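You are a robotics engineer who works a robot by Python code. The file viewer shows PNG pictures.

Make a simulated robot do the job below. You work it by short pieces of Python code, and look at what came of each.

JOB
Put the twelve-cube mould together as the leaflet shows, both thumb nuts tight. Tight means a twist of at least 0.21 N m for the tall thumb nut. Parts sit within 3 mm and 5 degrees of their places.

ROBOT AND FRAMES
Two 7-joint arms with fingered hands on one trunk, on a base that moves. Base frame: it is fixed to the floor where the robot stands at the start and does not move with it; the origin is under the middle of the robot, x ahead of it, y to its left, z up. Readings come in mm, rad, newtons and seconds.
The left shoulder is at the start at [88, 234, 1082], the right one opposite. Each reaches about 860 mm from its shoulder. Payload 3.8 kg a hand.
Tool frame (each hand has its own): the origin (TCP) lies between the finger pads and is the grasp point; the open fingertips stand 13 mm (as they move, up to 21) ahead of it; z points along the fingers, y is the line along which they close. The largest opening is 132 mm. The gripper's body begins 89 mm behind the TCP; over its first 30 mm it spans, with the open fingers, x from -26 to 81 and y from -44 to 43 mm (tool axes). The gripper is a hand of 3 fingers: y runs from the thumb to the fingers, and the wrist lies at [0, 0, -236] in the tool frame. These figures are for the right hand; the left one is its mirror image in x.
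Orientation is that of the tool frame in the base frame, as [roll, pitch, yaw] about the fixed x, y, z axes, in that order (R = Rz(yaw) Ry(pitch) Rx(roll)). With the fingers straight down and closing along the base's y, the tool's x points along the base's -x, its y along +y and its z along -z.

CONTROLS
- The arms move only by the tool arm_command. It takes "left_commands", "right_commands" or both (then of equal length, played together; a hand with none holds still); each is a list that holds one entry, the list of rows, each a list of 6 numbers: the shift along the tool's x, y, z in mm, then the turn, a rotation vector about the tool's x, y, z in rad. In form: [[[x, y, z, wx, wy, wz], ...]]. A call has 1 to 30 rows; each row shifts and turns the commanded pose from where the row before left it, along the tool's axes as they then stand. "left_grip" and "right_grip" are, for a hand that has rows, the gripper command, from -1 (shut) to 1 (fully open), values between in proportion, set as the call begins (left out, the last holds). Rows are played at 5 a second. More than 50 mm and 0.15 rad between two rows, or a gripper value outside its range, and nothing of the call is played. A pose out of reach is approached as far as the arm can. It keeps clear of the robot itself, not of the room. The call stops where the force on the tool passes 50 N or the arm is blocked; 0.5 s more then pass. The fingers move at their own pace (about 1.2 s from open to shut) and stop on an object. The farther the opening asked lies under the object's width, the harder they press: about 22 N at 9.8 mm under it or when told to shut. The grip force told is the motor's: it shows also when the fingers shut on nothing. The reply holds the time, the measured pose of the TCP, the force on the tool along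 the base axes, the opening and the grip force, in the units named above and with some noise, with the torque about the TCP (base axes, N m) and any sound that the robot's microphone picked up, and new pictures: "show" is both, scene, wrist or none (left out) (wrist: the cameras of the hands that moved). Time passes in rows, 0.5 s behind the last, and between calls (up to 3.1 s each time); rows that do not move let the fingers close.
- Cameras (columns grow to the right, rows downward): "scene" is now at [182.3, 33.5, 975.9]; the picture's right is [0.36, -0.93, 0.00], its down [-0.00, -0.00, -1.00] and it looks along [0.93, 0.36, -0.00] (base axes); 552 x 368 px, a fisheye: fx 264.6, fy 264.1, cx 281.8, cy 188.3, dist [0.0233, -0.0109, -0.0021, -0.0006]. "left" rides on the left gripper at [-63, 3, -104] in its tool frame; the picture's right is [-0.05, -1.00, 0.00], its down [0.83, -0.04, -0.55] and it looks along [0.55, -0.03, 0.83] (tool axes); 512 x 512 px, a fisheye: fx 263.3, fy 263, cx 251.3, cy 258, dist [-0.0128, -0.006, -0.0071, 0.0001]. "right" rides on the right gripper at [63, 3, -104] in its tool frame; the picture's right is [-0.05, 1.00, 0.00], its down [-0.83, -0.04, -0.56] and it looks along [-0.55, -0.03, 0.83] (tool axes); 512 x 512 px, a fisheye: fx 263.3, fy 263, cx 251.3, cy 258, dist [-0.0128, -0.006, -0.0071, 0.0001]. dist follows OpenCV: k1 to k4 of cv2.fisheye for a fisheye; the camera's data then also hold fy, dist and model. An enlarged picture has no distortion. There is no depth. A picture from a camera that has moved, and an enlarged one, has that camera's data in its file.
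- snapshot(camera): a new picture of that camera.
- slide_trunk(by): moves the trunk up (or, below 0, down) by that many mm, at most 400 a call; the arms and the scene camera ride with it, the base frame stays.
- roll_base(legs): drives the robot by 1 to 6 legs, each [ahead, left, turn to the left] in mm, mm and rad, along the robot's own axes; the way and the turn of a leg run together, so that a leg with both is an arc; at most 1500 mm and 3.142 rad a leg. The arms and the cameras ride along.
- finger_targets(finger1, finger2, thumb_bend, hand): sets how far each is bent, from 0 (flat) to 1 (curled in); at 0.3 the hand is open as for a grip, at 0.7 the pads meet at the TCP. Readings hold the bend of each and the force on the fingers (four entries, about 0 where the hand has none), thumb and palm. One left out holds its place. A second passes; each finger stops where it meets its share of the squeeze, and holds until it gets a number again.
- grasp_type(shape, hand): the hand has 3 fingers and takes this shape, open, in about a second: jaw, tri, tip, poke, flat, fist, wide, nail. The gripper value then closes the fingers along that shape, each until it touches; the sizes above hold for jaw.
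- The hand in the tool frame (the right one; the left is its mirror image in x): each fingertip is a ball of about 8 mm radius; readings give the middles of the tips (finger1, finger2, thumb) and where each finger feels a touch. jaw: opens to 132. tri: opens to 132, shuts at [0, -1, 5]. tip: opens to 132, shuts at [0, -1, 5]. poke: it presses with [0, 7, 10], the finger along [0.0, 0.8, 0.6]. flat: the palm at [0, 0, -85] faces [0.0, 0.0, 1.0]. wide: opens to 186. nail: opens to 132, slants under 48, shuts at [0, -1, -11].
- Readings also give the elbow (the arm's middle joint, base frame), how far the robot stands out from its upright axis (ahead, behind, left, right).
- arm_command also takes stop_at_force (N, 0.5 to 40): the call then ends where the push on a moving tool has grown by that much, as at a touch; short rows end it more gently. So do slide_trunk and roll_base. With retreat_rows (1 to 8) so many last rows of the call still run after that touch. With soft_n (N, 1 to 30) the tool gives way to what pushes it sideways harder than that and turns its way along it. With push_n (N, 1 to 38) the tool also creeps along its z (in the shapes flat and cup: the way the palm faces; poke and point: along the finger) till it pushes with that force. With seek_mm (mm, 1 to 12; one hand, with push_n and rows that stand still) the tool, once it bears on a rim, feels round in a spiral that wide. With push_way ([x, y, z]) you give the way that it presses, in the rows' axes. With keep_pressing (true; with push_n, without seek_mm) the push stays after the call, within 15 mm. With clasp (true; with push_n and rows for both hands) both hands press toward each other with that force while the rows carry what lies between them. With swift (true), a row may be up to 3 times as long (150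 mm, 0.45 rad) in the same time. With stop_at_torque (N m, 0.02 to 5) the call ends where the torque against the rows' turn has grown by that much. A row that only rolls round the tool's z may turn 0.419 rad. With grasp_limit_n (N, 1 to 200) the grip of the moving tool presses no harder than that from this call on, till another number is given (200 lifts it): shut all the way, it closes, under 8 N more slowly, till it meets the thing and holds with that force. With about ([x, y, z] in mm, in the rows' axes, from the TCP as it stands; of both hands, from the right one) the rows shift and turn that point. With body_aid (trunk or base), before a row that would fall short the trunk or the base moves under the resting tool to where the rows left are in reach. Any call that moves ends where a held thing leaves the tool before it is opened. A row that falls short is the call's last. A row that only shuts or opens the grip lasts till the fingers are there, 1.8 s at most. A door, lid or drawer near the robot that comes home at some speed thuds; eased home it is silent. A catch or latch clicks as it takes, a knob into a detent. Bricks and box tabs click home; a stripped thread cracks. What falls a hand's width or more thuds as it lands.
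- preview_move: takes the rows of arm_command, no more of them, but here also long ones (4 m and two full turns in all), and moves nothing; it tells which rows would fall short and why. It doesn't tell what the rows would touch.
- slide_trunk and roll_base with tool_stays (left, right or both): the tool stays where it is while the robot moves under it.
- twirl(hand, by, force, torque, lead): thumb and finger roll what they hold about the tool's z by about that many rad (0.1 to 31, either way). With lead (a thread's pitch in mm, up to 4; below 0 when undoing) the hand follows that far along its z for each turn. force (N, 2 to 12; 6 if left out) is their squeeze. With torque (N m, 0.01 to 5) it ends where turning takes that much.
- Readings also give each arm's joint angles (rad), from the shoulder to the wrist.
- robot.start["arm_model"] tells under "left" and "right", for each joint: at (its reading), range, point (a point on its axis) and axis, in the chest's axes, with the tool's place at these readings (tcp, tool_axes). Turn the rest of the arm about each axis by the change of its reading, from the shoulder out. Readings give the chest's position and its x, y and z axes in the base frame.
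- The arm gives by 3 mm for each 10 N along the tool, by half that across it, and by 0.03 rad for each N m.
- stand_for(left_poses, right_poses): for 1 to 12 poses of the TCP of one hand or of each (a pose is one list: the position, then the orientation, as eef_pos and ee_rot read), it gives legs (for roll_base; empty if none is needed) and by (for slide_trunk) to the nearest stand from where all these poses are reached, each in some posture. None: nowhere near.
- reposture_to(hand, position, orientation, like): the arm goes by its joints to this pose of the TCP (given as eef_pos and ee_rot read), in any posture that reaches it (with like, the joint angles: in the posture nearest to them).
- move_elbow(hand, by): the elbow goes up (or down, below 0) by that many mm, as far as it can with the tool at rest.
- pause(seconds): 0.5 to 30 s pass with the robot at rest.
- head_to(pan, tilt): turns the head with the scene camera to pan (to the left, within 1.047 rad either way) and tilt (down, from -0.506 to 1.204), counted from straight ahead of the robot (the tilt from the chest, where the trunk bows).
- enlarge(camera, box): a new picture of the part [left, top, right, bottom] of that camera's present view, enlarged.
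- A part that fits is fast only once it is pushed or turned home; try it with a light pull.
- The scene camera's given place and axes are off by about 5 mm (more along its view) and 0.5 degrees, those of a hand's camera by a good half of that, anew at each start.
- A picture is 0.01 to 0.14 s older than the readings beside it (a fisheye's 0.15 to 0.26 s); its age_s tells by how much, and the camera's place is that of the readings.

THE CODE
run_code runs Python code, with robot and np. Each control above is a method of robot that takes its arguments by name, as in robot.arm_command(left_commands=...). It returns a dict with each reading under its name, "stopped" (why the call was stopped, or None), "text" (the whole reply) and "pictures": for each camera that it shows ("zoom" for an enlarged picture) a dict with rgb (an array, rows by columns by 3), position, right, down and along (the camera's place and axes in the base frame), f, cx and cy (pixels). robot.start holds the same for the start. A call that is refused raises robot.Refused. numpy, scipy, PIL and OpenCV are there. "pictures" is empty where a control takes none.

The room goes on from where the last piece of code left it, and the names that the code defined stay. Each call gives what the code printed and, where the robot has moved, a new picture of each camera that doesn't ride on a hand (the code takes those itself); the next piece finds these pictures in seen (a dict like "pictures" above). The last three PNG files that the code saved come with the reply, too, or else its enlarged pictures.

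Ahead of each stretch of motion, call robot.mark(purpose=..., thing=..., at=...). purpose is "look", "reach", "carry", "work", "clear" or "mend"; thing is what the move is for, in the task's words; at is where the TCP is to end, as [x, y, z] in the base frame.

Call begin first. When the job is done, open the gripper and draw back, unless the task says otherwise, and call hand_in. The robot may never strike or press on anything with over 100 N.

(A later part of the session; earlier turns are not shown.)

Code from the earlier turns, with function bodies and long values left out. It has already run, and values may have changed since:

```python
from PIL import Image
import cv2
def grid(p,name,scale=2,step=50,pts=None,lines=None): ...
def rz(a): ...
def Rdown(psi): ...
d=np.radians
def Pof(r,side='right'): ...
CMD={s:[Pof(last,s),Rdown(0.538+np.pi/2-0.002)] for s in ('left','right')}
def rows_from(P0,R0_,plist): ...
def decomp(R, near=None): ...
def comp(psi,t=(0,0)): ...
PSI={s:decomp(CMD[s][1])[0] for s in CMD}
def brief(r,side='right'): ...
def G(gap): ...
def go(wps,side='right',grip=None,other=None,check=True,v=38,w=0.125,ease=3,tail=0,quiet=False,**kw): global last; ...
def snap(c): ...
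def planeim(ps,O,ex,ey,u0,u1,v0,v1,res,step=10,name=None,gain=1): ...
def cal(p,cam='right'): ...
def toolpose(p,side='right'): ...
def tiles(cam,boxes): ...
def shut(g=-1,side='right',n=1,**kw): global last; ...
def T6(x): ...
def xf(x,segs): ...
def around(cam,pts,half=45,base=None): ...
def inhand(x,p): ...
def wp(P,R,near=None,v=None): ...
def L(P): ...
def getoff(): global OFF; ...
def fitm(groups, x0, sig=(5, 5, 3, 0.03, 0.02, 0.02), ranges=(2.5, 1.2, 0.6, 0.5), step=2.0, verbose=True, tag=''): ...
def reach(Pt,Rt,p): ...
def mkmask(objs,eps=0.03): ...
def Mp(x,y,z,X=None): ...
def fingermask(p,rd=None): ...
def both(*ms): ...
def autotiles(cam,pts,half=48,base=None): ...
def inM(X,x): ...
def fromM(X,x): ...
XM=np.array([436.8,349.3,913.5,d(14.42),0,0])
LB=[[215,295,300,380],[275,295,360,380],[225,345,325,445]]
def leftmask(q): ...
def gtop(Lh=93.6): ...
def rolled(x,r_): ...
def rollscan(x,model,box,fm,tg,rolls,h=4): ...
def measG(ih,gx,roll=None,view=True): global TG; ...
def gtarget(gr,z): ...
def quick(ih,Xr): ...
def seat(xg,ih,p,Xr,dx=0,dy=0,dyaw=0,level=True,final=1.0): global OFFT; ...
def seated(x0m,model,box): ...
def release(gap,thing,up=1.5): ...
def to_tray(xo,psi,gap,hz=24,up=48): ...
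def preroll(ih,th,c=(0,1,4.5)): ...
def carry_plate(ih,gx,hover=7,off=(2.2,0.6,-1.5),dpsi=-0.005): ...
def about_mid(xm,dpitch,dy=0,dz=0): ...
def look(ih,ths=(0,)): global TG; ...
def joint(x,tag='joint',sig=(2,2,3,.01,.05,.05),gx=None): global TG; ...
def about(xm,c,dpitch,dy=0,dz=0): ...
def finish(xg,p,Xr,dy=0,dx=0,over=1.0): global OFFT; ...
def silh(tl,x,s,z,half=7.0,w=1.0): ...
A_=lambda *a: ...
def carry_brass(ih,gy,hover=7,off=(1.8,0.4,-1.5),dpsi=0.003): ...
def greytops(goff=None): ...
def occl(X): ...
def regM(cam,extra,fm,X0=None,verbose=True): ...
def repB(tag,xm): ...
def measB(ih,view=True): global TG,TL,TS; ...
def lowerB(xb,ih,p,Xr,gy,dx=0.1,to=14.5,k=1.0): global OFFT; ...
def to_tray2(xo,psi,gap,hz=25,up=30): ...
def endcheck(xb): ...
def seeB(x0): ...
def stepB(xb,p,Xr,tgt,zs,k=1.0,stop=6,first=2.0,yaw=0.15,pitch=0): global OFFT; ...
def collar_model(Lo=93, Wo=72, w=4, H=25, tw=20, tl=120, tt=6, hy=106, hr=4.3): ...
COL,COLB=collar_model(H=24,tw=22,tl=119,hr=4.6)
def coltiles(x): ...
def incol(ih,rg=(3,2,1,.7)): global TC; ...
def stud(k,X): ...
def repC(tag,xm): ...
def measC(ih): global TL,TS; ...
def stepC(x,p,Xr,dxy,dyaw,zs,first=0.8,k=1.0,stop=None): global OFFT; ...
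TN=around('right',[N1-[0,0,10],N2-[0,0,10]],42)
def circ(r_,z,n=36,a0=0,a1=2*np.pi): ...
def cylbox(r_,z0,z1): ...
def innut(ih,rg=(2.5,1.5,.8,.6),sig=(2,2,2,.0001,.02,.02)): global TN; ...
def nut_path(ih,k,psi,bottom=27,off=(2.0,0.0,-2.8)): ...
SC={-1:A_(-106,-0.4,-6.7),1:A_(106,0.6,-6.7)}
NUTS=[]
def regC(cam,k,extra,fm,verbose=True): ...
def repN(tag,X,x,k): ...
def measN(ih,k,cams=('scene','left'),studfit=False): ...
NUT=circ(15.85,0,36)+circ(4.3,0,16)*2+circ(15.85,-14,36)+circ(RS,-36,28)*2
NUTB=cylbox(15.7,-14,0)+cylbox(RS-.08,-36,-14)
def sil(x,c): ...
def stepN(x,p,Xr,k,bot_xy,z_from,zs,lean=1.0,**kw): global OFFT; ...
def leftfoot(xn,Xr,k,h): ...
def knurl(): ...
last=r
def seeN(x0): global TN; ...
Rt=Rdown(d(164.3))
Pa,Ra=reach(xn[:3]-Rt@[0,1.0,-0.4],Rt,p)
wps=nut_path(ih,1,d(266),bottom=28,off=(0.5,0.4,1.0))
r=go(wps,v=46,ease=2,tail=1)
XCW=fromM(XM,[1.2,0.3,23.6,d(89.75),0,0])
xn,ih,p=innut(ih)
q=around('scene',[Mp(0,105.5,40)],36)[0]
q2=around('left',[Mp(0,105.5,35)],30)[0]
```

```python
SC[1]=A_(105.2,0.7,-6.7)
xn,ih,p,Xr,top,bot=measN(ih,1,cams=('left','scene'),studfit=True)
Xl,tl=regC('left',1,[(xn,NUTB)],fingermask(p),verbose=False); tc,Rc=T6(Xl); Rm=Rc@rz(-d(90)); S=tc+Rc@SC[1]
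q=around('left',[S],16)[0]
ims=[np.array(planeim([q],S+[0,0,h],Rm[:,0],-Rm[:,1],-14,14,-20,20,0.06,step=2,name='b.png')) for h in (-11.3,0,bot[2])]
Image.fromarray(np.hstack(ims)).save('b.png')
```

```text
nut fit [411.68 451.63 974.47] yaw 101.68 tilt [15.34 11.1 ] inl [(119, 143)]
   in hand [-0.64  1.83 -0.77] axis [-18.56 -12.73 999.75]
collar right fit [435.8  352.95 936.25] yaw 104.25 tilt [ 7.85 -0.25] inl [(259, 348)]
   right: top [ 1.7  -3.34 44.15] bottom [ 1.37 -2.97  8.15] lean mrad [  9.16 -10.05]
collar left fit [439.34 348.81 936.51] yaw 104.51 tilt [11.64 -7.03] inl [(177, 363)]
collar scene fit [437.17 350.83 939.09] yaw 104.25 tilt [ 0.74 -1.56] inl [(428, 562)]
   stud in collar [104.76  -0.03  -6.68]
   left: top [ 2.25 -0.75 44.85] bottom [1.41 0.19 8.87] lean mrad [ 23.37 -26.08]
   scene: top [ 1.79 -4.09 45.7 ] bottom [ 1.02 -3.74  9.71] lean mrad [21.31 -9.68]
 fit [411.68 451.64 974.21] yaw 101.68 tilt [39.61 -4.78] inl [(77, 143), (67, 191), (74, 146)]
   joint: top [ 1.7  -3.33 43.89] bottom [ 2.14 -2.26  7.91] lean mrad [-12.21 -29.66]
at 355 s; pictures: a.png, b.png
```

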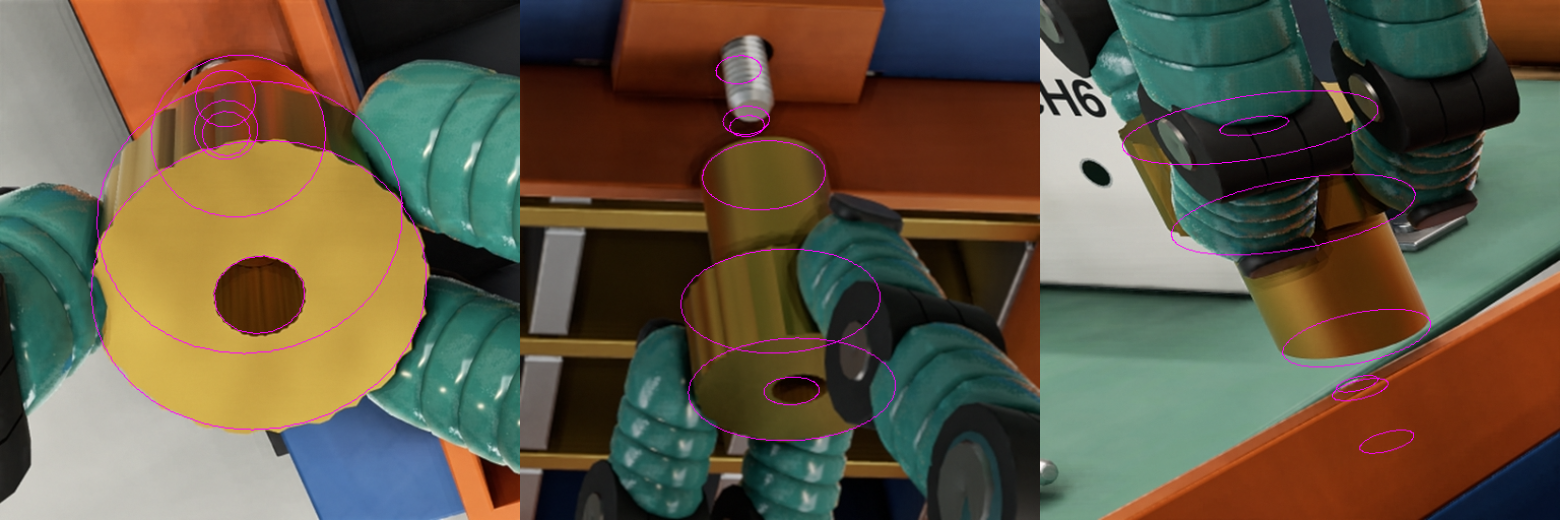

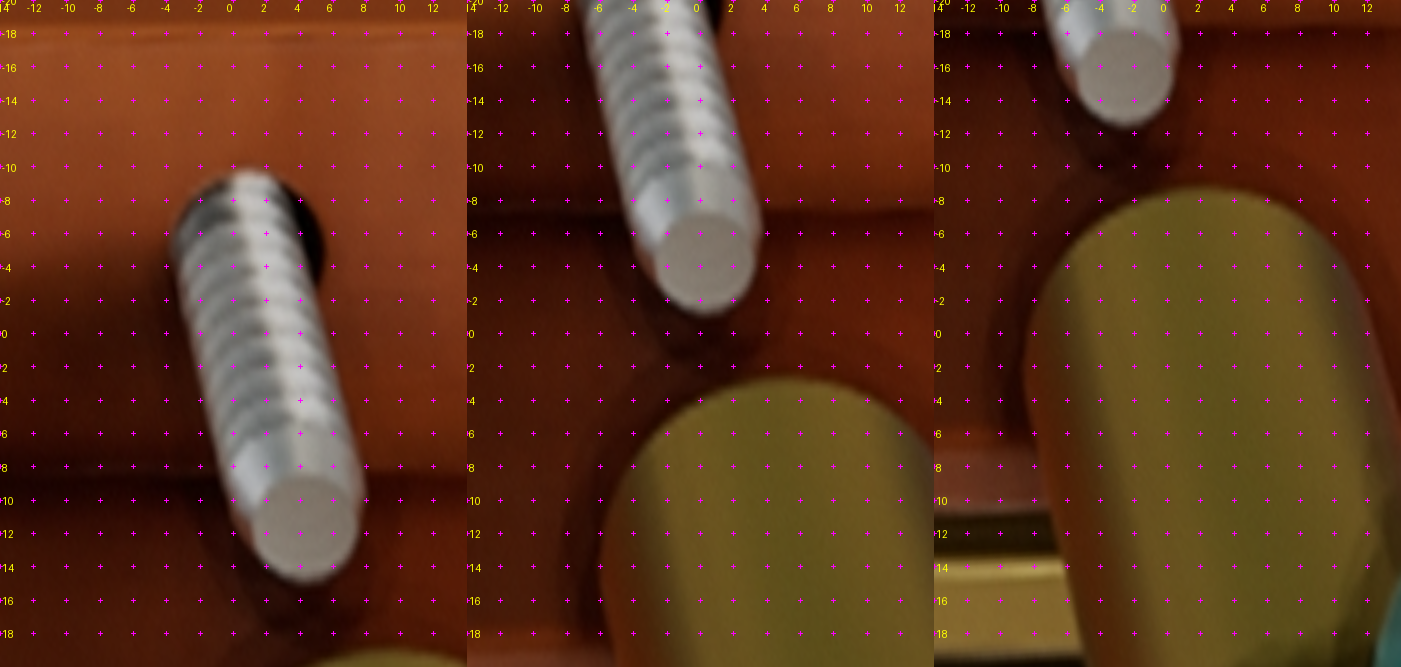

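```python
X0C={'left':A_(438.3,352.7,937.6,d(104.3),0.001,-0.002),'scene':A_(437.1,350.85,939.1,d(104.25),0,-0.001),'right':A_(436,352.8,936.5,d(104.25),0.003,0)}
def regC(cam,k,extra,fm,verbose=True):
    X0=X0C[cam]; t,R=T6(X0)
    if cam=='left': tl=tiles('left',LB); fm=both(fm,leftmask(None))
    else: tl=autotiles(cam,[t+R@[k*a,b,z] for a,b,z in [(106,0,-18),(91,60,-8),(91,-60,-8),(91,25,0),(91,-25,0),(45,70,-8),(45,-70,-8),(0,70,-8),(0,-70,-8),(-60,70,-8),(-60,-70,-8),(-91,35,0),(-91,-35,0)]],46)
    mk=both(mkmask(extra+[(X0,COLB)]+[(fromM(X0,n),NUTB) for n in NUTS]),fm)
    X=X0
    if cam=='right': X=fitm([(tl,COL[:8]+COL[20:],mk)],X0,ranges=(3,2,1.5),sig=(3,3,2,.01,.004,.004),step=3,verbose=False)
    X=fitm([(tl,COL,mk)],X,ranges=(1.2,.8,.7),sig=(2,2,2,.01,.004,.004),step=3,tag='collar '+cam,verbose=verbose)
    return X,tl
xn,ih,p,Xr,top,bot=measN(ih,1,cams=('left','scene'),studfit=True)
def leftviews(h):
    Xl,tl=regC('left',1,[(xn,NUTB)],fingermask(p),verbose=False); tc,Rc=T6(Xl); Rm=Rc@rz(-d(90)); S=tc+Rc@SC[1]
    q=around('left',[S],16)[0]
    ims=[np.array(planeim([q],S+[0,0,z],Rm[:,0],-Rm[:,1],-14,14,-20,20,0.06,step=2,name='b.png')) for z in (-11.3,0,h)]
    Image.fromarray(np.hstack(ims)).save('b.png')
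leftviews(bot[2])
```

```text
nut fit [411.62 451.62 974.38] yaw 101.68 tilt [17.73  9.13] inl [(111, 146)]
   in hand [-0.7   1.85 -0.68] axis [-16.76 -15.26 999.74]
collar right fit [435.82 352.97 936.16] yaw 104.25 tilt [6.69 0.24] inl [(246, 277)]
   right: top [ 1.57 -3.39 44.26] bottom [ 1.36 -2.92  8.26] lean mrad [  5.9  -12.89]
collar left fit [438.25 352.58 937.19] yaw 104.41 tilt [ 3.58 -3.54] inl [(324, 418)]
collar scene fit [437.2  350.83 939.06] yaw 104.28 tilt [ 1.31 -1.52] inl [(449, 614)]
   stud in collar [105.59   0.52  -6.71]
   left: top [ 1.56 -3.16 45.98] bottom [ 0.95 -2.24 10.  ] lean mrad [ 16.95 -25.48]
   scene: top [ 1.7  -4.2  45.73] bottom [ 0.96 -3.82  9.74] lean mrad [ 20.56 -10.42]
 fit [412.26 451.49 975.57] yaw 101.68 tilt [12.11 24.18] inl [(89, 143), (96, 193), (136, 146)]
   joint: top [ 2.17 -3.66 45.44] bottom [ 1.38 -3.26  9.46] lean mrad [ 21.87 -11.15]
at 355 s; pictures: a.png, b.png
```

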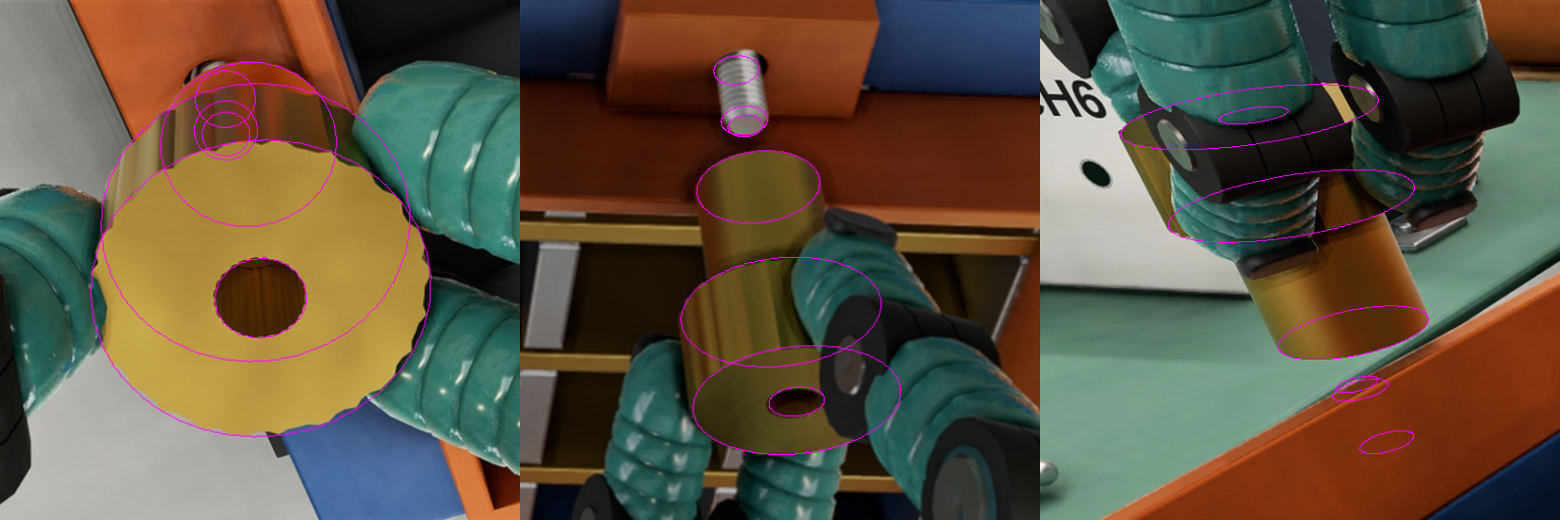

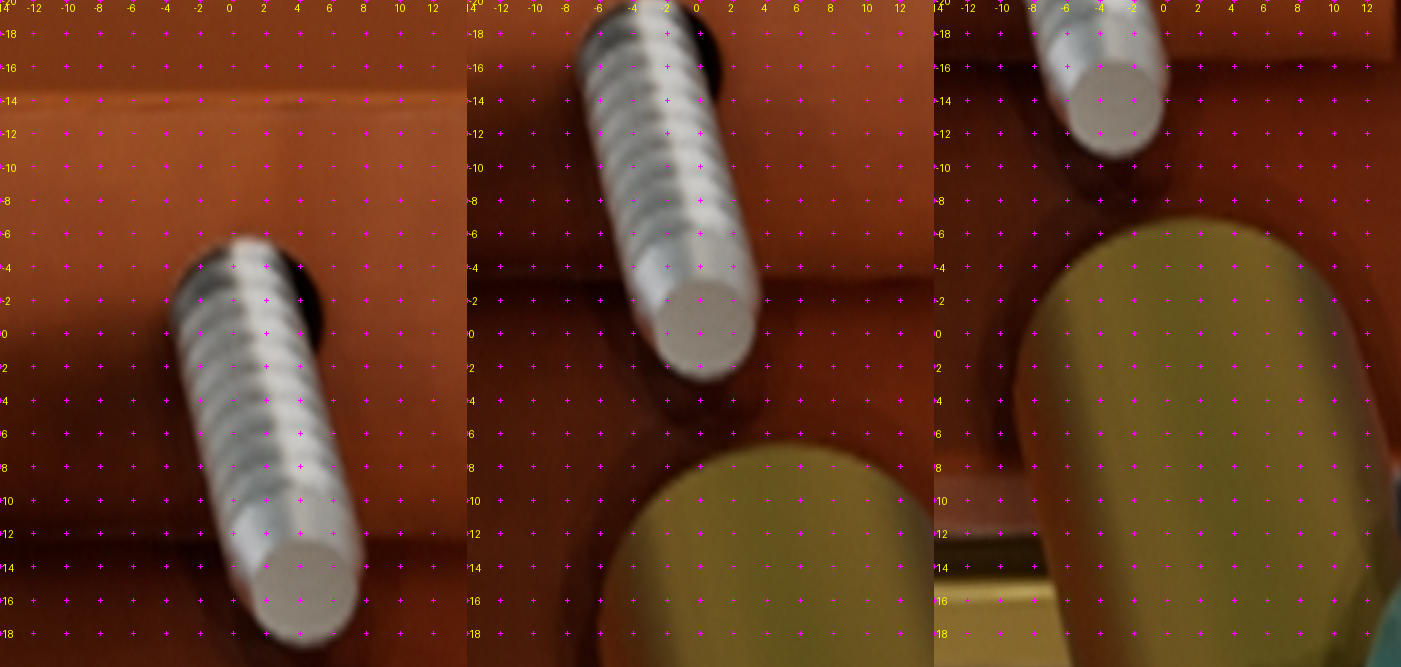

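```python
SC[1]=A_(105.55,0.5,-6.7)
r=stepN(xn,p,Xr,1,(1.15,-3.35),9.2,[8.2,6,4.2,3],lean=0.75)
xn,ih,p,Xr,top,bot=measN(ih,1,cams=('left','scene'),studfit=False); leftviews(bot[2])
```

```text
shift [-2.55  3.1  -0.99]
right t 355.7 stop None P [410.1 455.8 967.9] dP [ 1.49  0.68 -1.62] psi 265.87 tilt [ -5.24 -22.68] F [0.8, -0.6, -1.9] T [0.02, 0.02, -0.01] gap 21.6 gf 22.5
   ff [11.8, 9.9, 0.1, 0.1, 20.2, 0.1] tips [[11.8, 19.8, 5.1], [-11.5, 20.5, 4.6], [-0.1, -19.6, 4.4]] q [1.78, -0.026, -1.145, 0.923, 1.436, -1.655, -2.817] trunk [-476.0, 5.0]
   > right_touch: [[8.9, 15.1, 5.3], [-9.5, 15.2, 5.3], [-0.5, -12.6, 4.2]]
   > right joints allow a turn about the tool's z of: [5.934, -0.175]
nut fit [408.83 454.24 969.27] yaw 101.69 tilt [ 8.28 -5.04] inl [(120, 144)]
   in hand [-0.51  1.86 -0.97] axis [-19.79 -10.92 999.74]
collar right fit [436.3  351.53 936.82] yaw 104.30 tilt [4.16 1.39] inl [(277, 330)]
   right: top [-0.76  0.9  38.68] bottom [-0.5   0.98  2.68] lean mrad [-7.25 -2.4 ]
collar left fit [438.01 352.89 937.12] yaw 104.40 tilt [ 3.49 -3.5 ] inl [(318, 399)]
collar scene fit [437.06 351.06 939.03] yaw 104.27 tilt [ 0.96 -1.7 ] inl [(449, 614)]
   left: top [-1.02  1.24 39.81] bottom [-1.07  1.82  3.82] lean mrad [  1.37 -16.02]
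   scene: top [-0.9   0.53 39.79] bottom [-0.96  0.75  3.79] lean mrad [ 1.74 -6.15]
 fit [409.13 454.14 969.96] yaw 101.69 tilt [13.1   9.36] inl [(69, 143), (111, 187), (82, 102)]
   joint: top [-0.5   0.73 39.37] bottom [-0.7   1.12  3.37] lean mrad [  5.51 -10.63]
at 356 s; pictures: scene, a.png, b.png
```

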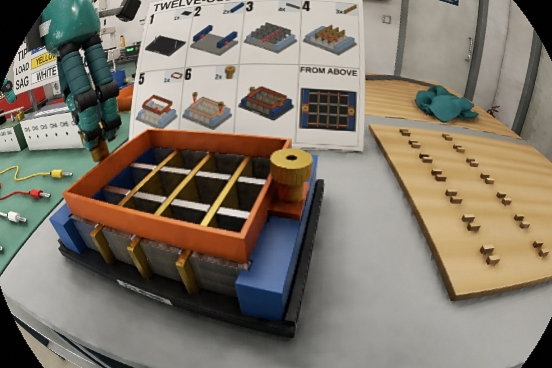

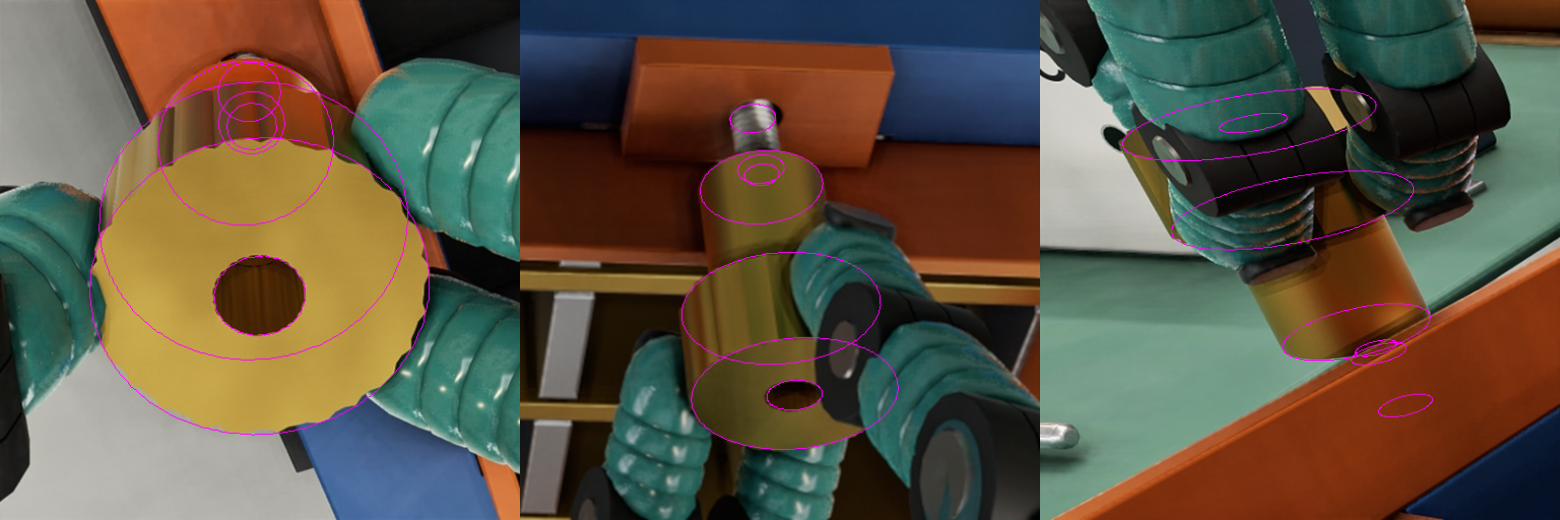

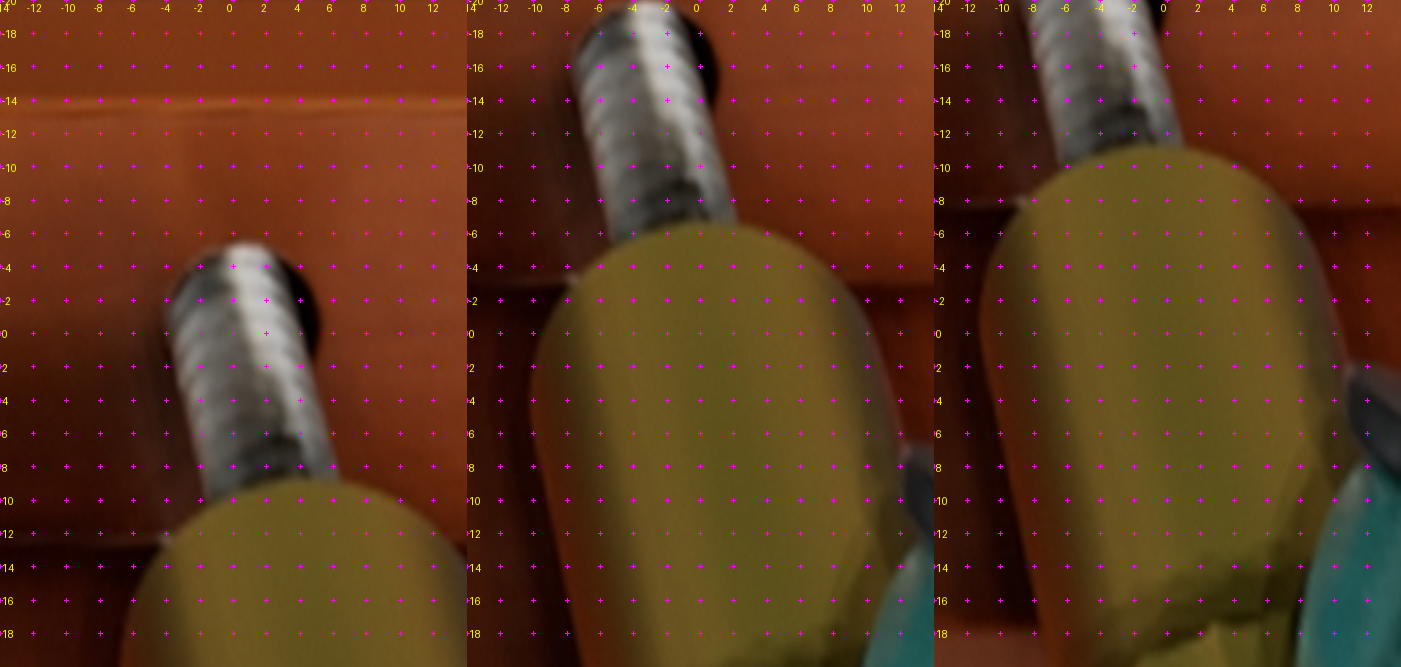

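```python
r=stepN(xn,p,Xr,1,(-0.8,1.0),bot[2],[2.4,1.2,0,-1.5,-3.2,-4.8,-6,-6.8,-7.5],lean=0.3,stop_at_force=3.5)
xn,ih,p,Xr,top,bot=measN(ih,1,cams=('left',),studfit=False)
```

```text
shift [ 0.94 -0.68 -0.98]
right t 358.2 stop stopped in row 10 (right hand): the force on the tool changed by as much as was asked; the commanded pose now lies on the row's line, as far along as the tool got P [411.1 455.4 958.9] dP [1.55 0.96 0.26] psi 265.87 tilt [ -5.24 -22.68] F [0.4, -0.7, 0.3] T [-0.02, -0.03, 0.02] gap 21.6 gf 21.8
   ff [12.1, 10.3, 0.0, 0.0, 20.9, 0.0] tips [[12.2, 18.8, 4.8], [-12.4, 19.4, 4.7], [-0.1, -19.6, 4.4]] q [1.763, -0.028, -1.154, 0.927, 1.426, -1.644, -2.817] trunk [-476.0, 5.0]
   > right_touch: [[9.2, 14.7, 5.7], [-8.6, 16.0, 5.4], [0.3, -13.4, 4.0]]
   > right joints allow a turn about the tool's z of: [5.934, -0.175]
   > stopped in row 10 (right hand): the force on the tool changed by as much as was asked; the commanded pose now lies on the row's line, as far along as the tool got
nut fit [411.42 452.53 961.25] yaw 101.68 tilt [-0.76 -6.73] inl [(122, 139)]
   in hand [-0.52  1.68 -1.2 ] axis [-18.33  -2.83 999.83]
collar right fit [437.67 350.71 938.38] yaw 104.27 tilt [ 2.83 -2.19] inl [(274, 396)]
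   right: top [ 0.23 -0.35 29.34] bottom [ 0.35 -0.52 -6.66] lean mrad [-3.52  4.59]
collar left fit [438.1  352.7  937.26] yaw 104.39 tilt [ 3.58 -3.61] inl [(306, 381)]
   left: top [-0.05 -0.02 29.89] bottom [-0.22  0.21 -6.11] lean mrad [ 4.7  -6.31]
 fit [411.44 452.4  961.32] yaw 101.68 tilt [-3.58  3.48] inl [(92, 143), (136, 183)]
   joint: top [ 0.22 -0.48 29.41] bottom [-0.03 -0.66 -6.58] lean mrad [7.08 4.81]
at 358 s; pictures: scene, a.png
```

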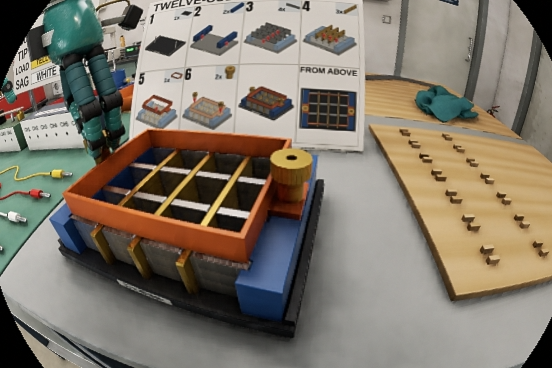

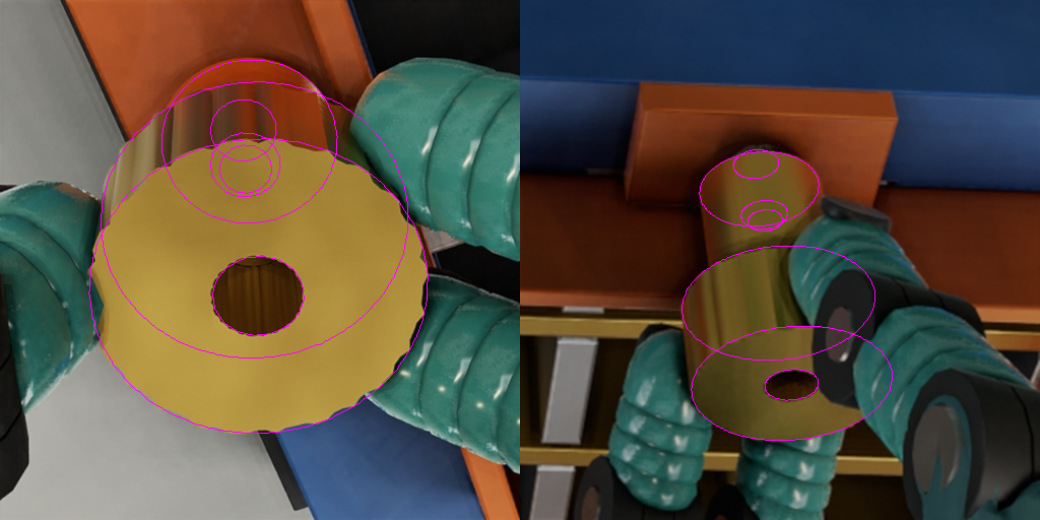

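```python
def stroke(ihp,ang,step=0.3,lead=1.25,straighten=True,torque=0.15,pre=0.0):
    global last
    P0,R0=CMD['right']; ps0,t0=decomp(R0,PSI['right']); C=P0+R0@ihp
    n=int(np.ceil(ang/step))+2; i=np.arange(n)+.5; v=np.minimum(1,np.minimum(i,n-i)/2); th=np.cumsum(v)/v.sum()*ang
    poses=[]
    for a in th:
        Rk=comp(ps0-a,np.array(t0)*(max(0,1-a/2.5) if straighten else 1)); poses.append((C-[0,0,a*lead/2/np.pi+pre*min(1,a)]-Rk@ihp,Rk))
    rows=rows_from(P0,R0,poses)
    pv=robot.preview_move(right_commands=[rows])['text']; assert 'every row is in reach' in pv,pv
    r=robot.arm_command(right_commands=[rows],swift=bool(step>0.145),stop_at_torque=torque); last=r
    CMD['right']=list(poses[-1]); PSI['right']=ps0-ang; brief(r,'right'); return r
print(decomp(CMD['right'][1],PSI['right']),decomp(toolpose(p)[1],PSI['right']))
robot.mark(purpose='work',thing='second thumb nut',at=L(Pof(last)-[0,0,5]))
r=stroke(A_(-0.4,1.4,-1.2),5.2,step=0.28)
xn,ih,p,Xr,top,bot=measN(ih,1,cams=('left',))
```

```text
(np.float64(4.642541141838379), array([-0.  , -0.03])) (np.float64(4.6406787405696655), array([-0.  , -0.02]))
right t 363.0 stop None P [409.1 454.9 957.7] dP [ 1.05  0.75 -2.14] psi -32.53 tilt [-5.38  2.73] F [1.5, -2.7, 1.0] T [0.04, -0.01, 0.07] gap 20.6 gf 22.6
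   ff [14.1, 11.7, 0.0, 0.1, 20.2, 0.1] tips [[12.2, 18.8, 4.8], [-12.4, 19.4, 4.7], [-0.1, -19.6, 4.4]] q [1.616, -0.113, -0.852, 0.916, 1.096, -1.81, 2.328] trunk [-476.0, 5.0]
   > right_touch: [[8.8, 13.1, 4.7], [-9.2, 15.2, 5.5], [0.0, -13.4, 3.8]]
   > right joints allow a turn about the tool's z of: [0.698, -5.236]
nut fit [411.07 452.6  959.95] yaw 163.27 tilt [ 7.21 -5.66] inl [(120, 140)]
   in hand [-1.04  1.19 -0.99] axis [ 13.24   1.6  999.91]
collar right fit [437.47 350.79 937.43] yaw 104.21 tilt [2.63 0.8 ] inl [(313, 365)]
   right: top [-0.12 -0.31 28.93] bottom [ 0.15 -0.21 -7.07] lean mrad [-7.39 -2.86]
collar left fit [438.23 352.65 936.92] yaw 104.40 tilt [ 3.81 -3.51] inl [(297, 385)]
   left: top [ 0.02  0.51 29.15] bottom [-0.04  0.67 -6.85] lean mrad [ 1.56 -4.43]
 fit [411.06 452.52 959.61] yaw 163.27 tilt [ 9.39 -5.86] inl [(120, 149), (109, 177)]
   joint: top [-0.14 -0.38 28.6 ] bottom [ 0.15 -0.21 -7.4 ] lean mrad [-8.12 -4.93]
at 363 s; pictures: scene, a.png
```

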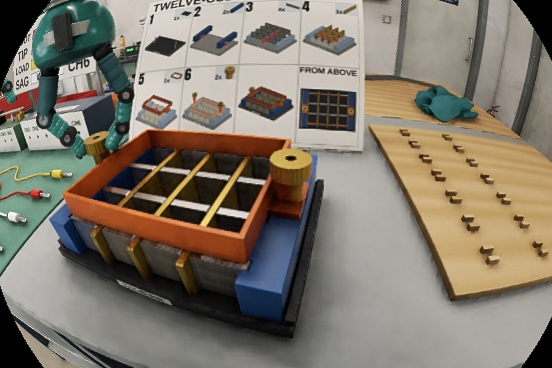

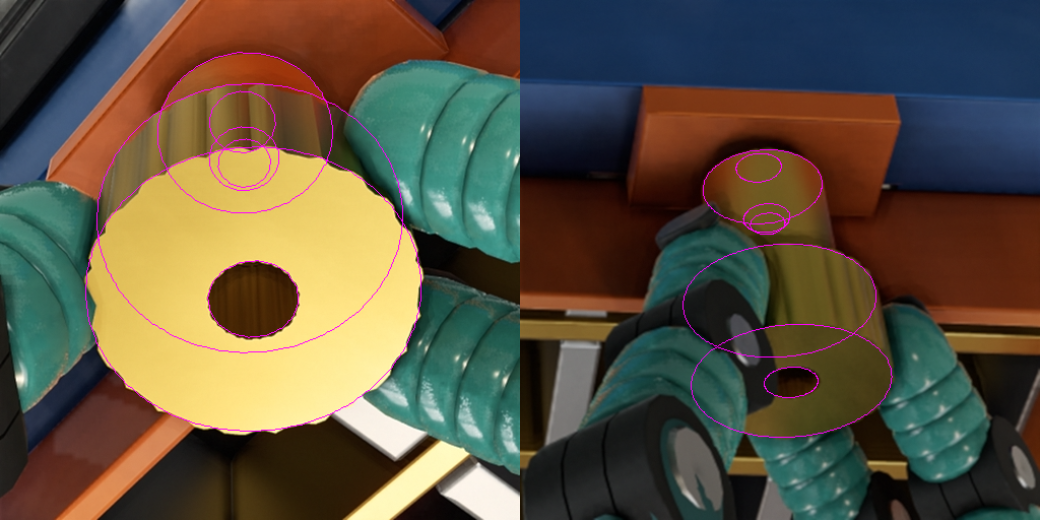

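```python
IHT=A_(0,1.1,-0.5)
def windback(ang,gap=38,step=0.4):
    global last
    P0,R0=CMD['right']; ps0,t0=decomp(R0,PSI['right']); C=P0+R0@IHT
    n=int(np.ceil(ang/step))+2; i=np.arange(n)+.5; v=np.minimum(1,np.minimum(i,n-i)/2); th=np.cumsum(v)/v.sum()*ang
    poses=[(C-comp(ps0+a,t0)@IHT,comp(ps0+a,t0)) for a in th]
    rows=[[0.]*6]*2+rows_from(P0,R0,poses)
    r=robot.arm_command(right_commands=[rows],swift=True,right_grip=G(gap)); last=r
    CMD['right']=list(poses[-1]); PSI['right']=ps0+ang; brief(r,'right'); return r
def gripstroke(ihnow,ang,step=0.3,torque=0.15,lead=1.25):
    global last
    Pc,R0=CMD['right']; P0=Pc+R0@((ihnow-IHT)*[.85,.85,.7]); ps0,t0=decomp(R0,PSI['right']); C=P0+R0@IHT
    n=int(np.ceil(ang/step))+2; i=np.arange(n)+.5; v=np.minimum(1,np.minimum(i,n-i)/2); th=np.cumsum(v)/v.sum()*ang
    poses=[(P0,R0)]*4+[(C-[0,0,a*lead/2/np.pi]-comp(ps0-a,t0)@IHT,comp(ps0-a,t0)) for a in th]
    rows=rows_from(Pc,R0,poses)
    r=robot.arm_command(right_commands=[rows],swift=bool(step>0.145),stop_at_torque=torque,right_grip=-1); last=r
    CMD['right']=list(poses[-1]); PSI['right']=ps0-ang; brief(r,'right'); return r
def seeopen():
    global xn,ih,p
    p=snap('right'); P,R=toolpose(p); xn,ih,p=innut((IHT,R.T),rg=(4,2.5,1.5,.8,.6),sig=(3,3,2,.0001,.004,.004))
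    Image.fromarray(np.array(grid(TN[0],None,scale=1,step=0,lines=xf(xn,NUT)))).save('b.png')
windback(5.2); seeopen()
assert np.linalg.norm(ih[0]-IHT)<3.5
r=gripstroke(ih[0],5.2)
xn,ih,p,Xr,top,bot=measN((IHT,toolpose(snap('right'))[1].T),1,cams=('left',))
```

```text
right t 367.6 stop None P [411.5 455.5 957.4] dP [ 2.44  0.83 -2.44] psi 266.10 tilt [-3.65 -0.75] F [-0.9, 0.0, -0.4] T [0.01, 0.01, -0.02] gap 35.7 gf 0.1
   ff [0.0, 0.0, 0.0, 0.1, 0.0, 0.0] tips [[12.4, 28.0, 6.0], [-12.1, 27.0, 5.1], [0.4, -28.0, 4.4]] q [1.742, -0.035, -1.119, 0.915, 1.405, -1.656, -2.838] trunk [-476.0, 5.0]
   > right joints allow a turn about the tool's z of: [5.934, -0.175]
nut fit [410.72 453.38 959.85] yaw 0.00 tilt [-0.74 -4.95] inl [(140, 181)]
   in hand [-0.08  1.87 -1.87] axis [  3.02  -3.44 999.99]
right t 372.7 stop None P [409.3 451.9 956.2] dP [ 1.37 -1.6  -3.57] psi -32.13 tilt [-7.52 -0.7 ] F [0.1, -3.4, -0.1] T [0.01, -0.06, 0.01] gap 22.4 gf 22.1
   ff [12.7, 11.3, 0.0, 0.1, 20.6, 0.0] tips [[11.8, 19.6, 3.9], [-12.2, 18.3, 4.7], [-0.6, -18.9, 3.2]] q [1.607, -0.117, -0.846, 0.923, 1.086, -1.815, 2.325] trunk [-476.0, 5.0]
   > right_touch: [[8.8, 15.2, 5.0], [-9.1, 13.9, 4.3], [0.1, -13.3, 4.2]]
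   > right joints allow a turn about the tool's z of: [0.698, -5.236]
nut fit [410.53 452.36 959.21] yaw 0.00 tilt [ 2.42 -4.37] inl [(125, 142)]
   in hand [ 0.25  1.45 -1.74] axis [ 12.03  -1.17 999.93]
collar right fit [435.53 350.11 938.31] yaw 103.48 tilt [-1.86 -0.94] inl [(303, 343)]
   right: top [ 0.04 -0.34 27.81] bottom [ 0.19 -0.22 -8.19] lean mrad [-4.33 -3.37]
collar left fit [438.23 352.8  937.06] yaw 104.40 tilt [ 3.75 -3.56] inl [(295, 384)]
   left: top [ 0.04  0.26 27.99] bottom [ 0.03  0.48 -8.01] lean mrad [ 0.21 -6.01]
 fit [410.56 452.34 958.99] yaw -0.00 tilt [ 3.22 -3.9 ] inl [(125, 145), (150, 183)]
   joint: top [ 0.06 -0.36 27.59] bottom [ 0.2  -0.21 -8.41] lean mrad [-4.07 -4.26]
at 373 s; pictures: scene, b.png, a.png
```

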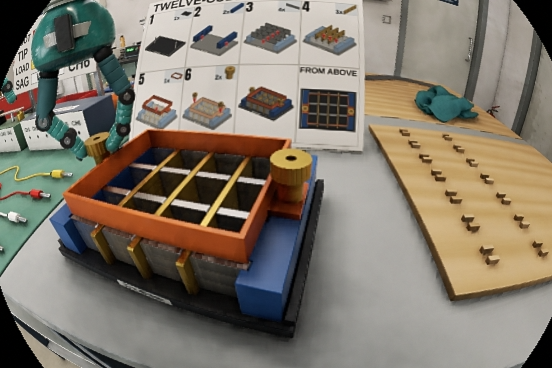

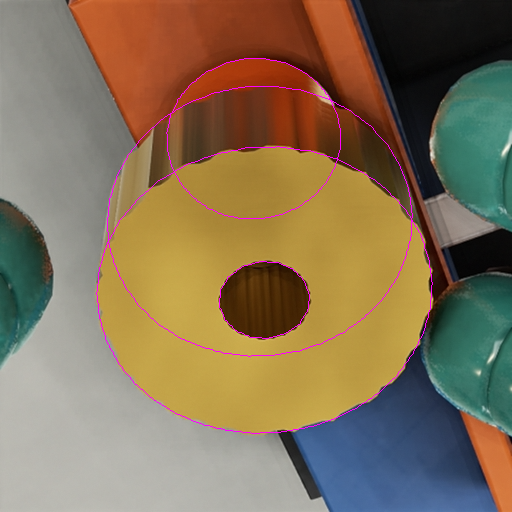

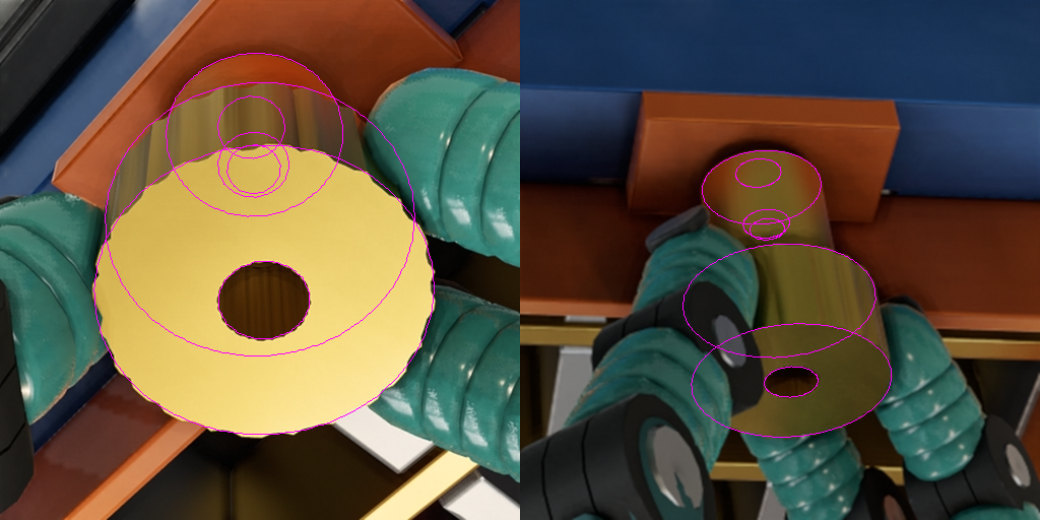

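```python
IHT=A_(0,1.2,0.1)
for i in range(2):
    windback(5.2); seeopen()
    assert np.linalg.norm(ih[0]-IHT)<4
    r=gripstroke(ih[0],5.2)
    xn,ih,p,Xr,top,bot=measN((IHT,toolpose(snap('right'))[1].T),1,cams=('left',))
    if r['stopped']: break
```

```text
right t 377.3 stop None P [410.6 454.5 956.5] dP [ 1.56  0.44 -3.27] psi 266.16 tilt [-3.58  0.24] F [0.6, -0.3, 0.3] T [0.01, 0.04, 0.01] gap 37.7 gf 0.0
   ff [0.1, 0.0, 0.0, 0.1, 0.0, 0.0] tips [[12.3, 26.6, 6.1], [-12.5, 26.9, 5.1], [0.2, -28.2, 4.7]] q [1.749, -0.026, -1.143, 0.918, 1.431, -1.641, -2.838] trunk [-476.0, 5.0]
   > right joints allow a turn about the tool's z of: [5.934, -0.175]
nut fit [412.   452.24 958.71] yaw -0.00 tilt [-0.39 -2.74] inl [(142, 181)]
   in hand [ 0.16  0.95 -1.62] axis [  2.72  -3.1  999.99]
right t 382.7 stop None P [408.3 453.5 956.1] dP [ 0.22 -0.21 -3.84] psi -32.13 tilt [-3.7   5.39] F [0.6, -3.7, -1.0] T [-0.02, -0.03, 0.03] gap 23.2 gf 22.0
   ff [12.3, 11.4, 0.0, 0.1, 19.9, 0.0] tips [[12.1, 18.4, 4.9], [-12.7, 19.3, 5.3], [-0.4, -19.9, 4.0]] q [1.613, -0.112, -0.85, 0.922, 1.096, -1.81, 2.323] trunk [-476.0, 5.0]
   > right_touch: [[8.9, 15.2, 5.2], [-9.2, 13.9, 5.1], [0.2, -13.4, 3.1]]
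   > right joints allow a turn about the tool's z of: [0.698, -5.236]
nut fit [410.03 452.69 957.22] yaw -0.00 tilt [ 2.87 -3.64] inl [(121, 142)]
   in hand [-0.85  1.04 -0.77] axis [ 11.21   5.02 999.92]
collar right fit [435.89 350.71 937.11] yaw 103.99 tilt [-0.67 -0.03] inl [(310, 346)]
   right: top [ 0.05 -0.36 26.87] bottom [ 0.21 -0.26 -9.13] lean mrad [-4.36 -2.57]
collar left fit [438.31 352.7  936.95] yaw 104.41 tilt [ 3.75 -3.59] inl [(293, 371)]
   left: top [ 0.01  0.33 27.03] bottom [-0.04  0.53 -8.97] lean mrad [ 1.29 -5.38]
 fit [410.02 452.59 956.86] yaw -0.00 tilt [ 4.45 -2.77] inl [(122, 147), (131, 180)]
   joint: top [ 0.02 -0.46 26.52] bottom [ 0.16 -0.3  -9.48] lean mrad [-3.9  -4.31]
right t 387.4 stop None P [410.8 454.8 956.9] dP [ 1.61  0.53 -3.04] psi 266.22 tilt [-4.91 -4.69] F [-0.2, -0.1, 0.5] T [-0.01, -0.01, 0.02] gap 37.8 gf 0.0
   ff [0.1, 0.0, 0.0, 0.0, 0.0, 0.0] tips [[12.1, 27.9, 5.6], [-12.3, 27.6, 4.9], [0.3, -27.8, 4.3]] q [1.756, -0.028, -1.145, 0.913, 1.433, -1.641, -2.836] trunk [-476.0, 5.0]
   > right joints allow a turn about the tool's z of: [5.934, -0.175]
nut fit [410.45 453.9  958.53] yaw -0.00 tilt [-0.59 -3.59] inl [(133, 179)]
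   in hand [-0.99  1.73 -1.14] axis [  0.3   -4.84 999.99]
right t 392.7 stop None P [408.6 453.7 956.5] dP [ 1.38  0.38 -3.28] psi -31.73 tilt [-5.12  5.04] F [-0.8, -3.5, 0.1] T [0.0, -0.03, 0.02] gap 23.9 gf 21.5
   ff [11.1, 11.5, 0.0, 0.0, 20.3, 0.0] tips [[12.0, 18.8, 4.2], [-12.0, 18.6, 5.5], [-0.4, -19.7, 4.2]] q [1.627, -0.103, -0.885, 0.92, 1.133, -1.792, 2.325] trunk [-476.0, 5.0]
   > right_touch: [[9.5, 14.8, 5.2], [-9.0, 13.9, 4.8], [0.1, -14.6, 3.7]]
   > right joints allow a turn about the tool's z of: [0.698, -5.236]
nut fit [410.93 451.99 957.31] yaw -0.00 tilt [ 5.3 -1.5] inl [(121, 141)]
   in hand [-0.71  1.25 -0.2 ] axis [ 11.73  -0.8  999.93]
collar right fit [435.91 354.08 939.27] yaw 104.12 tilt [  1.28 -12.95] inl [(291, 408)]
   right: top [ 0.39 -4.54 24.94] bottom [  0.03  -4.3  -11.05] lean mrad [10.13 -6.68]
collar left fit [438.29 352.73 937.67] yaw 104.40 tilt [ 4.18 -4.1 ] inl [(289, 375)]
   left: top [ 0.63 -1.89 24.5 ] bottom [  0.51  -1.48 -11.5 ] lean mrad [  3.19 -11.39]
 fit [410.52 451.52 956.15] yaw -0.00 tilt [ 8.66 -7.08] inl [(106, 143), (23, 177)]
   joint: top [-0.14 -4.9  23.78] bottom [ -0.28  -4.59 -12.22] lean mrad [ 3.89 -8.58]
at 393 s; pictures: scene, b.png, a.png
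```

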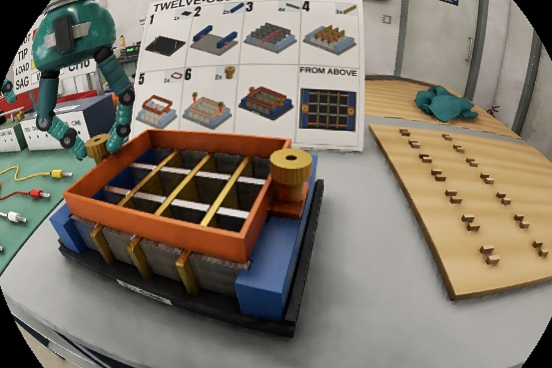

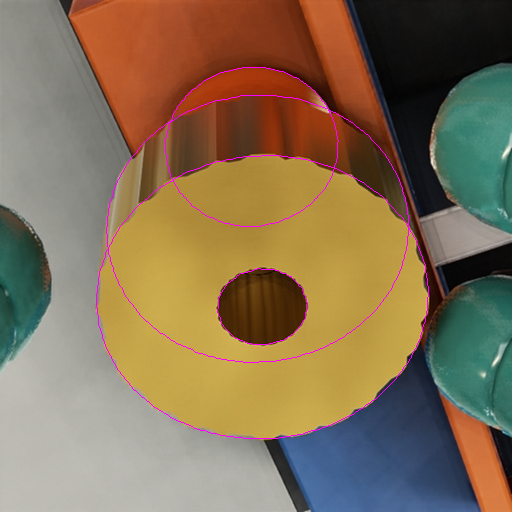

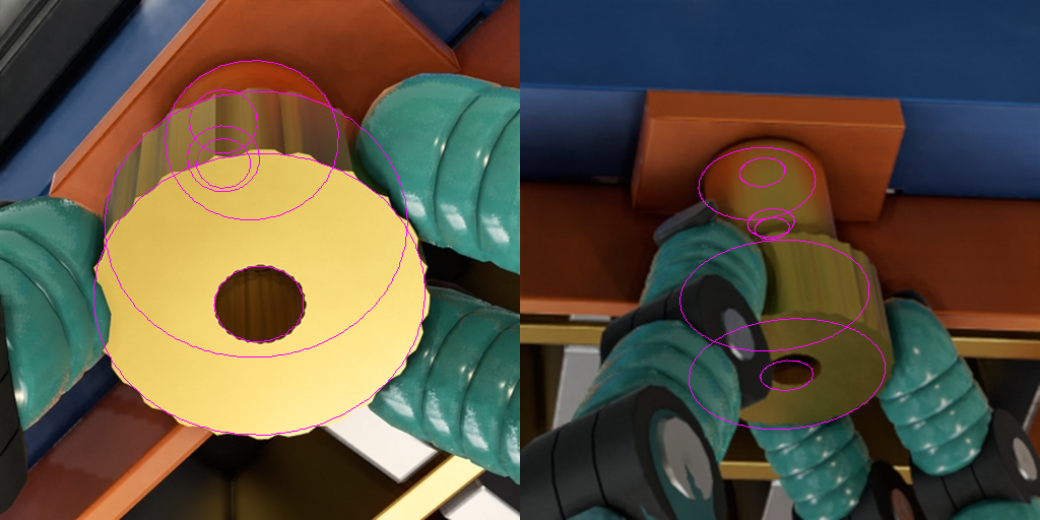

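```python
windback(5.25); seeopen()
ih_open=ih
X0C['right']=A_(436.8,351.5,937.3,d(104.2),0.003,0)
xn,ih,p,Xr,top,bot=measN(ih,1,cams=('left',)); leftviews(bot[2])
```

```text
right t 397.5 stop None P [409.4 455.2 956. ] dP [ 1.14  1.32 -3.78] psi 269.20 tilt [-3.63 -2.95] F [-0.3, -0.3, 0.3] T [-0.02, 0.02, 0.02] gap 38.1 gf 0.1
   ff [0.0, 0.1, 0.0, 0.0, 0.0, 0.1] tips [[12.6, 26.7, 5.5], [-12.0, 27.0, 4.5], [-0.1, -27.6, 4.5]] q [1.749, -0.024, -1.138, 0.93, 1.421, -1.646, -2.88] trunk [-476.0, 5.0]
   > right joints allow a turn about the tool's z of: [5.934, 0.0]
nut fit [410.29 452.81 956.97] yaw 0.00 tilt [-1.54  0.02] inl [(141, 182)]
   in hand [ 0.34  1.43 -0.23] axis [ -4.22  -2.22 999.99]
nut fit [410.3  452.8  957.09] yaw 0.00 tilt [-4.17 -0.45] inl [(141, 182)]
   in hand [ 0.35  1.45 -0.36] axis [ -3.72   0.4  999.99]
collar right fit [438.95 352.44 938.93] yaw 105.44 tilt [ 0.61 10.71] inl [(155, 463)]
   right: top [-0.58 -1.13 24.5 ] bottom [ -0.23  -1.41 -11.5 ] lean mrad [-9.49  7.58]
collar left fit [438.11 352.69 937.13] yaw 104.41 tilt [ 3.69 -3.61] inl [(290, 358)]
   left: top [ 0.24 -1.1  25.11] bottom [  0.03  -1.3  -10.89] lean mrad [5.86 5.62]
 fit [410.77 452.86 957.76] yaw 0.00 tilt [0.14 3.67] inl [(92, 138), (98, 134)]
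   joint: top [-0.12 -1.19 25.17] bottom [  0.12  -1.27 -10.83] lean mrad [-6.67  2.33]
at 397 s; pictures: scene, a.png, b.png
```

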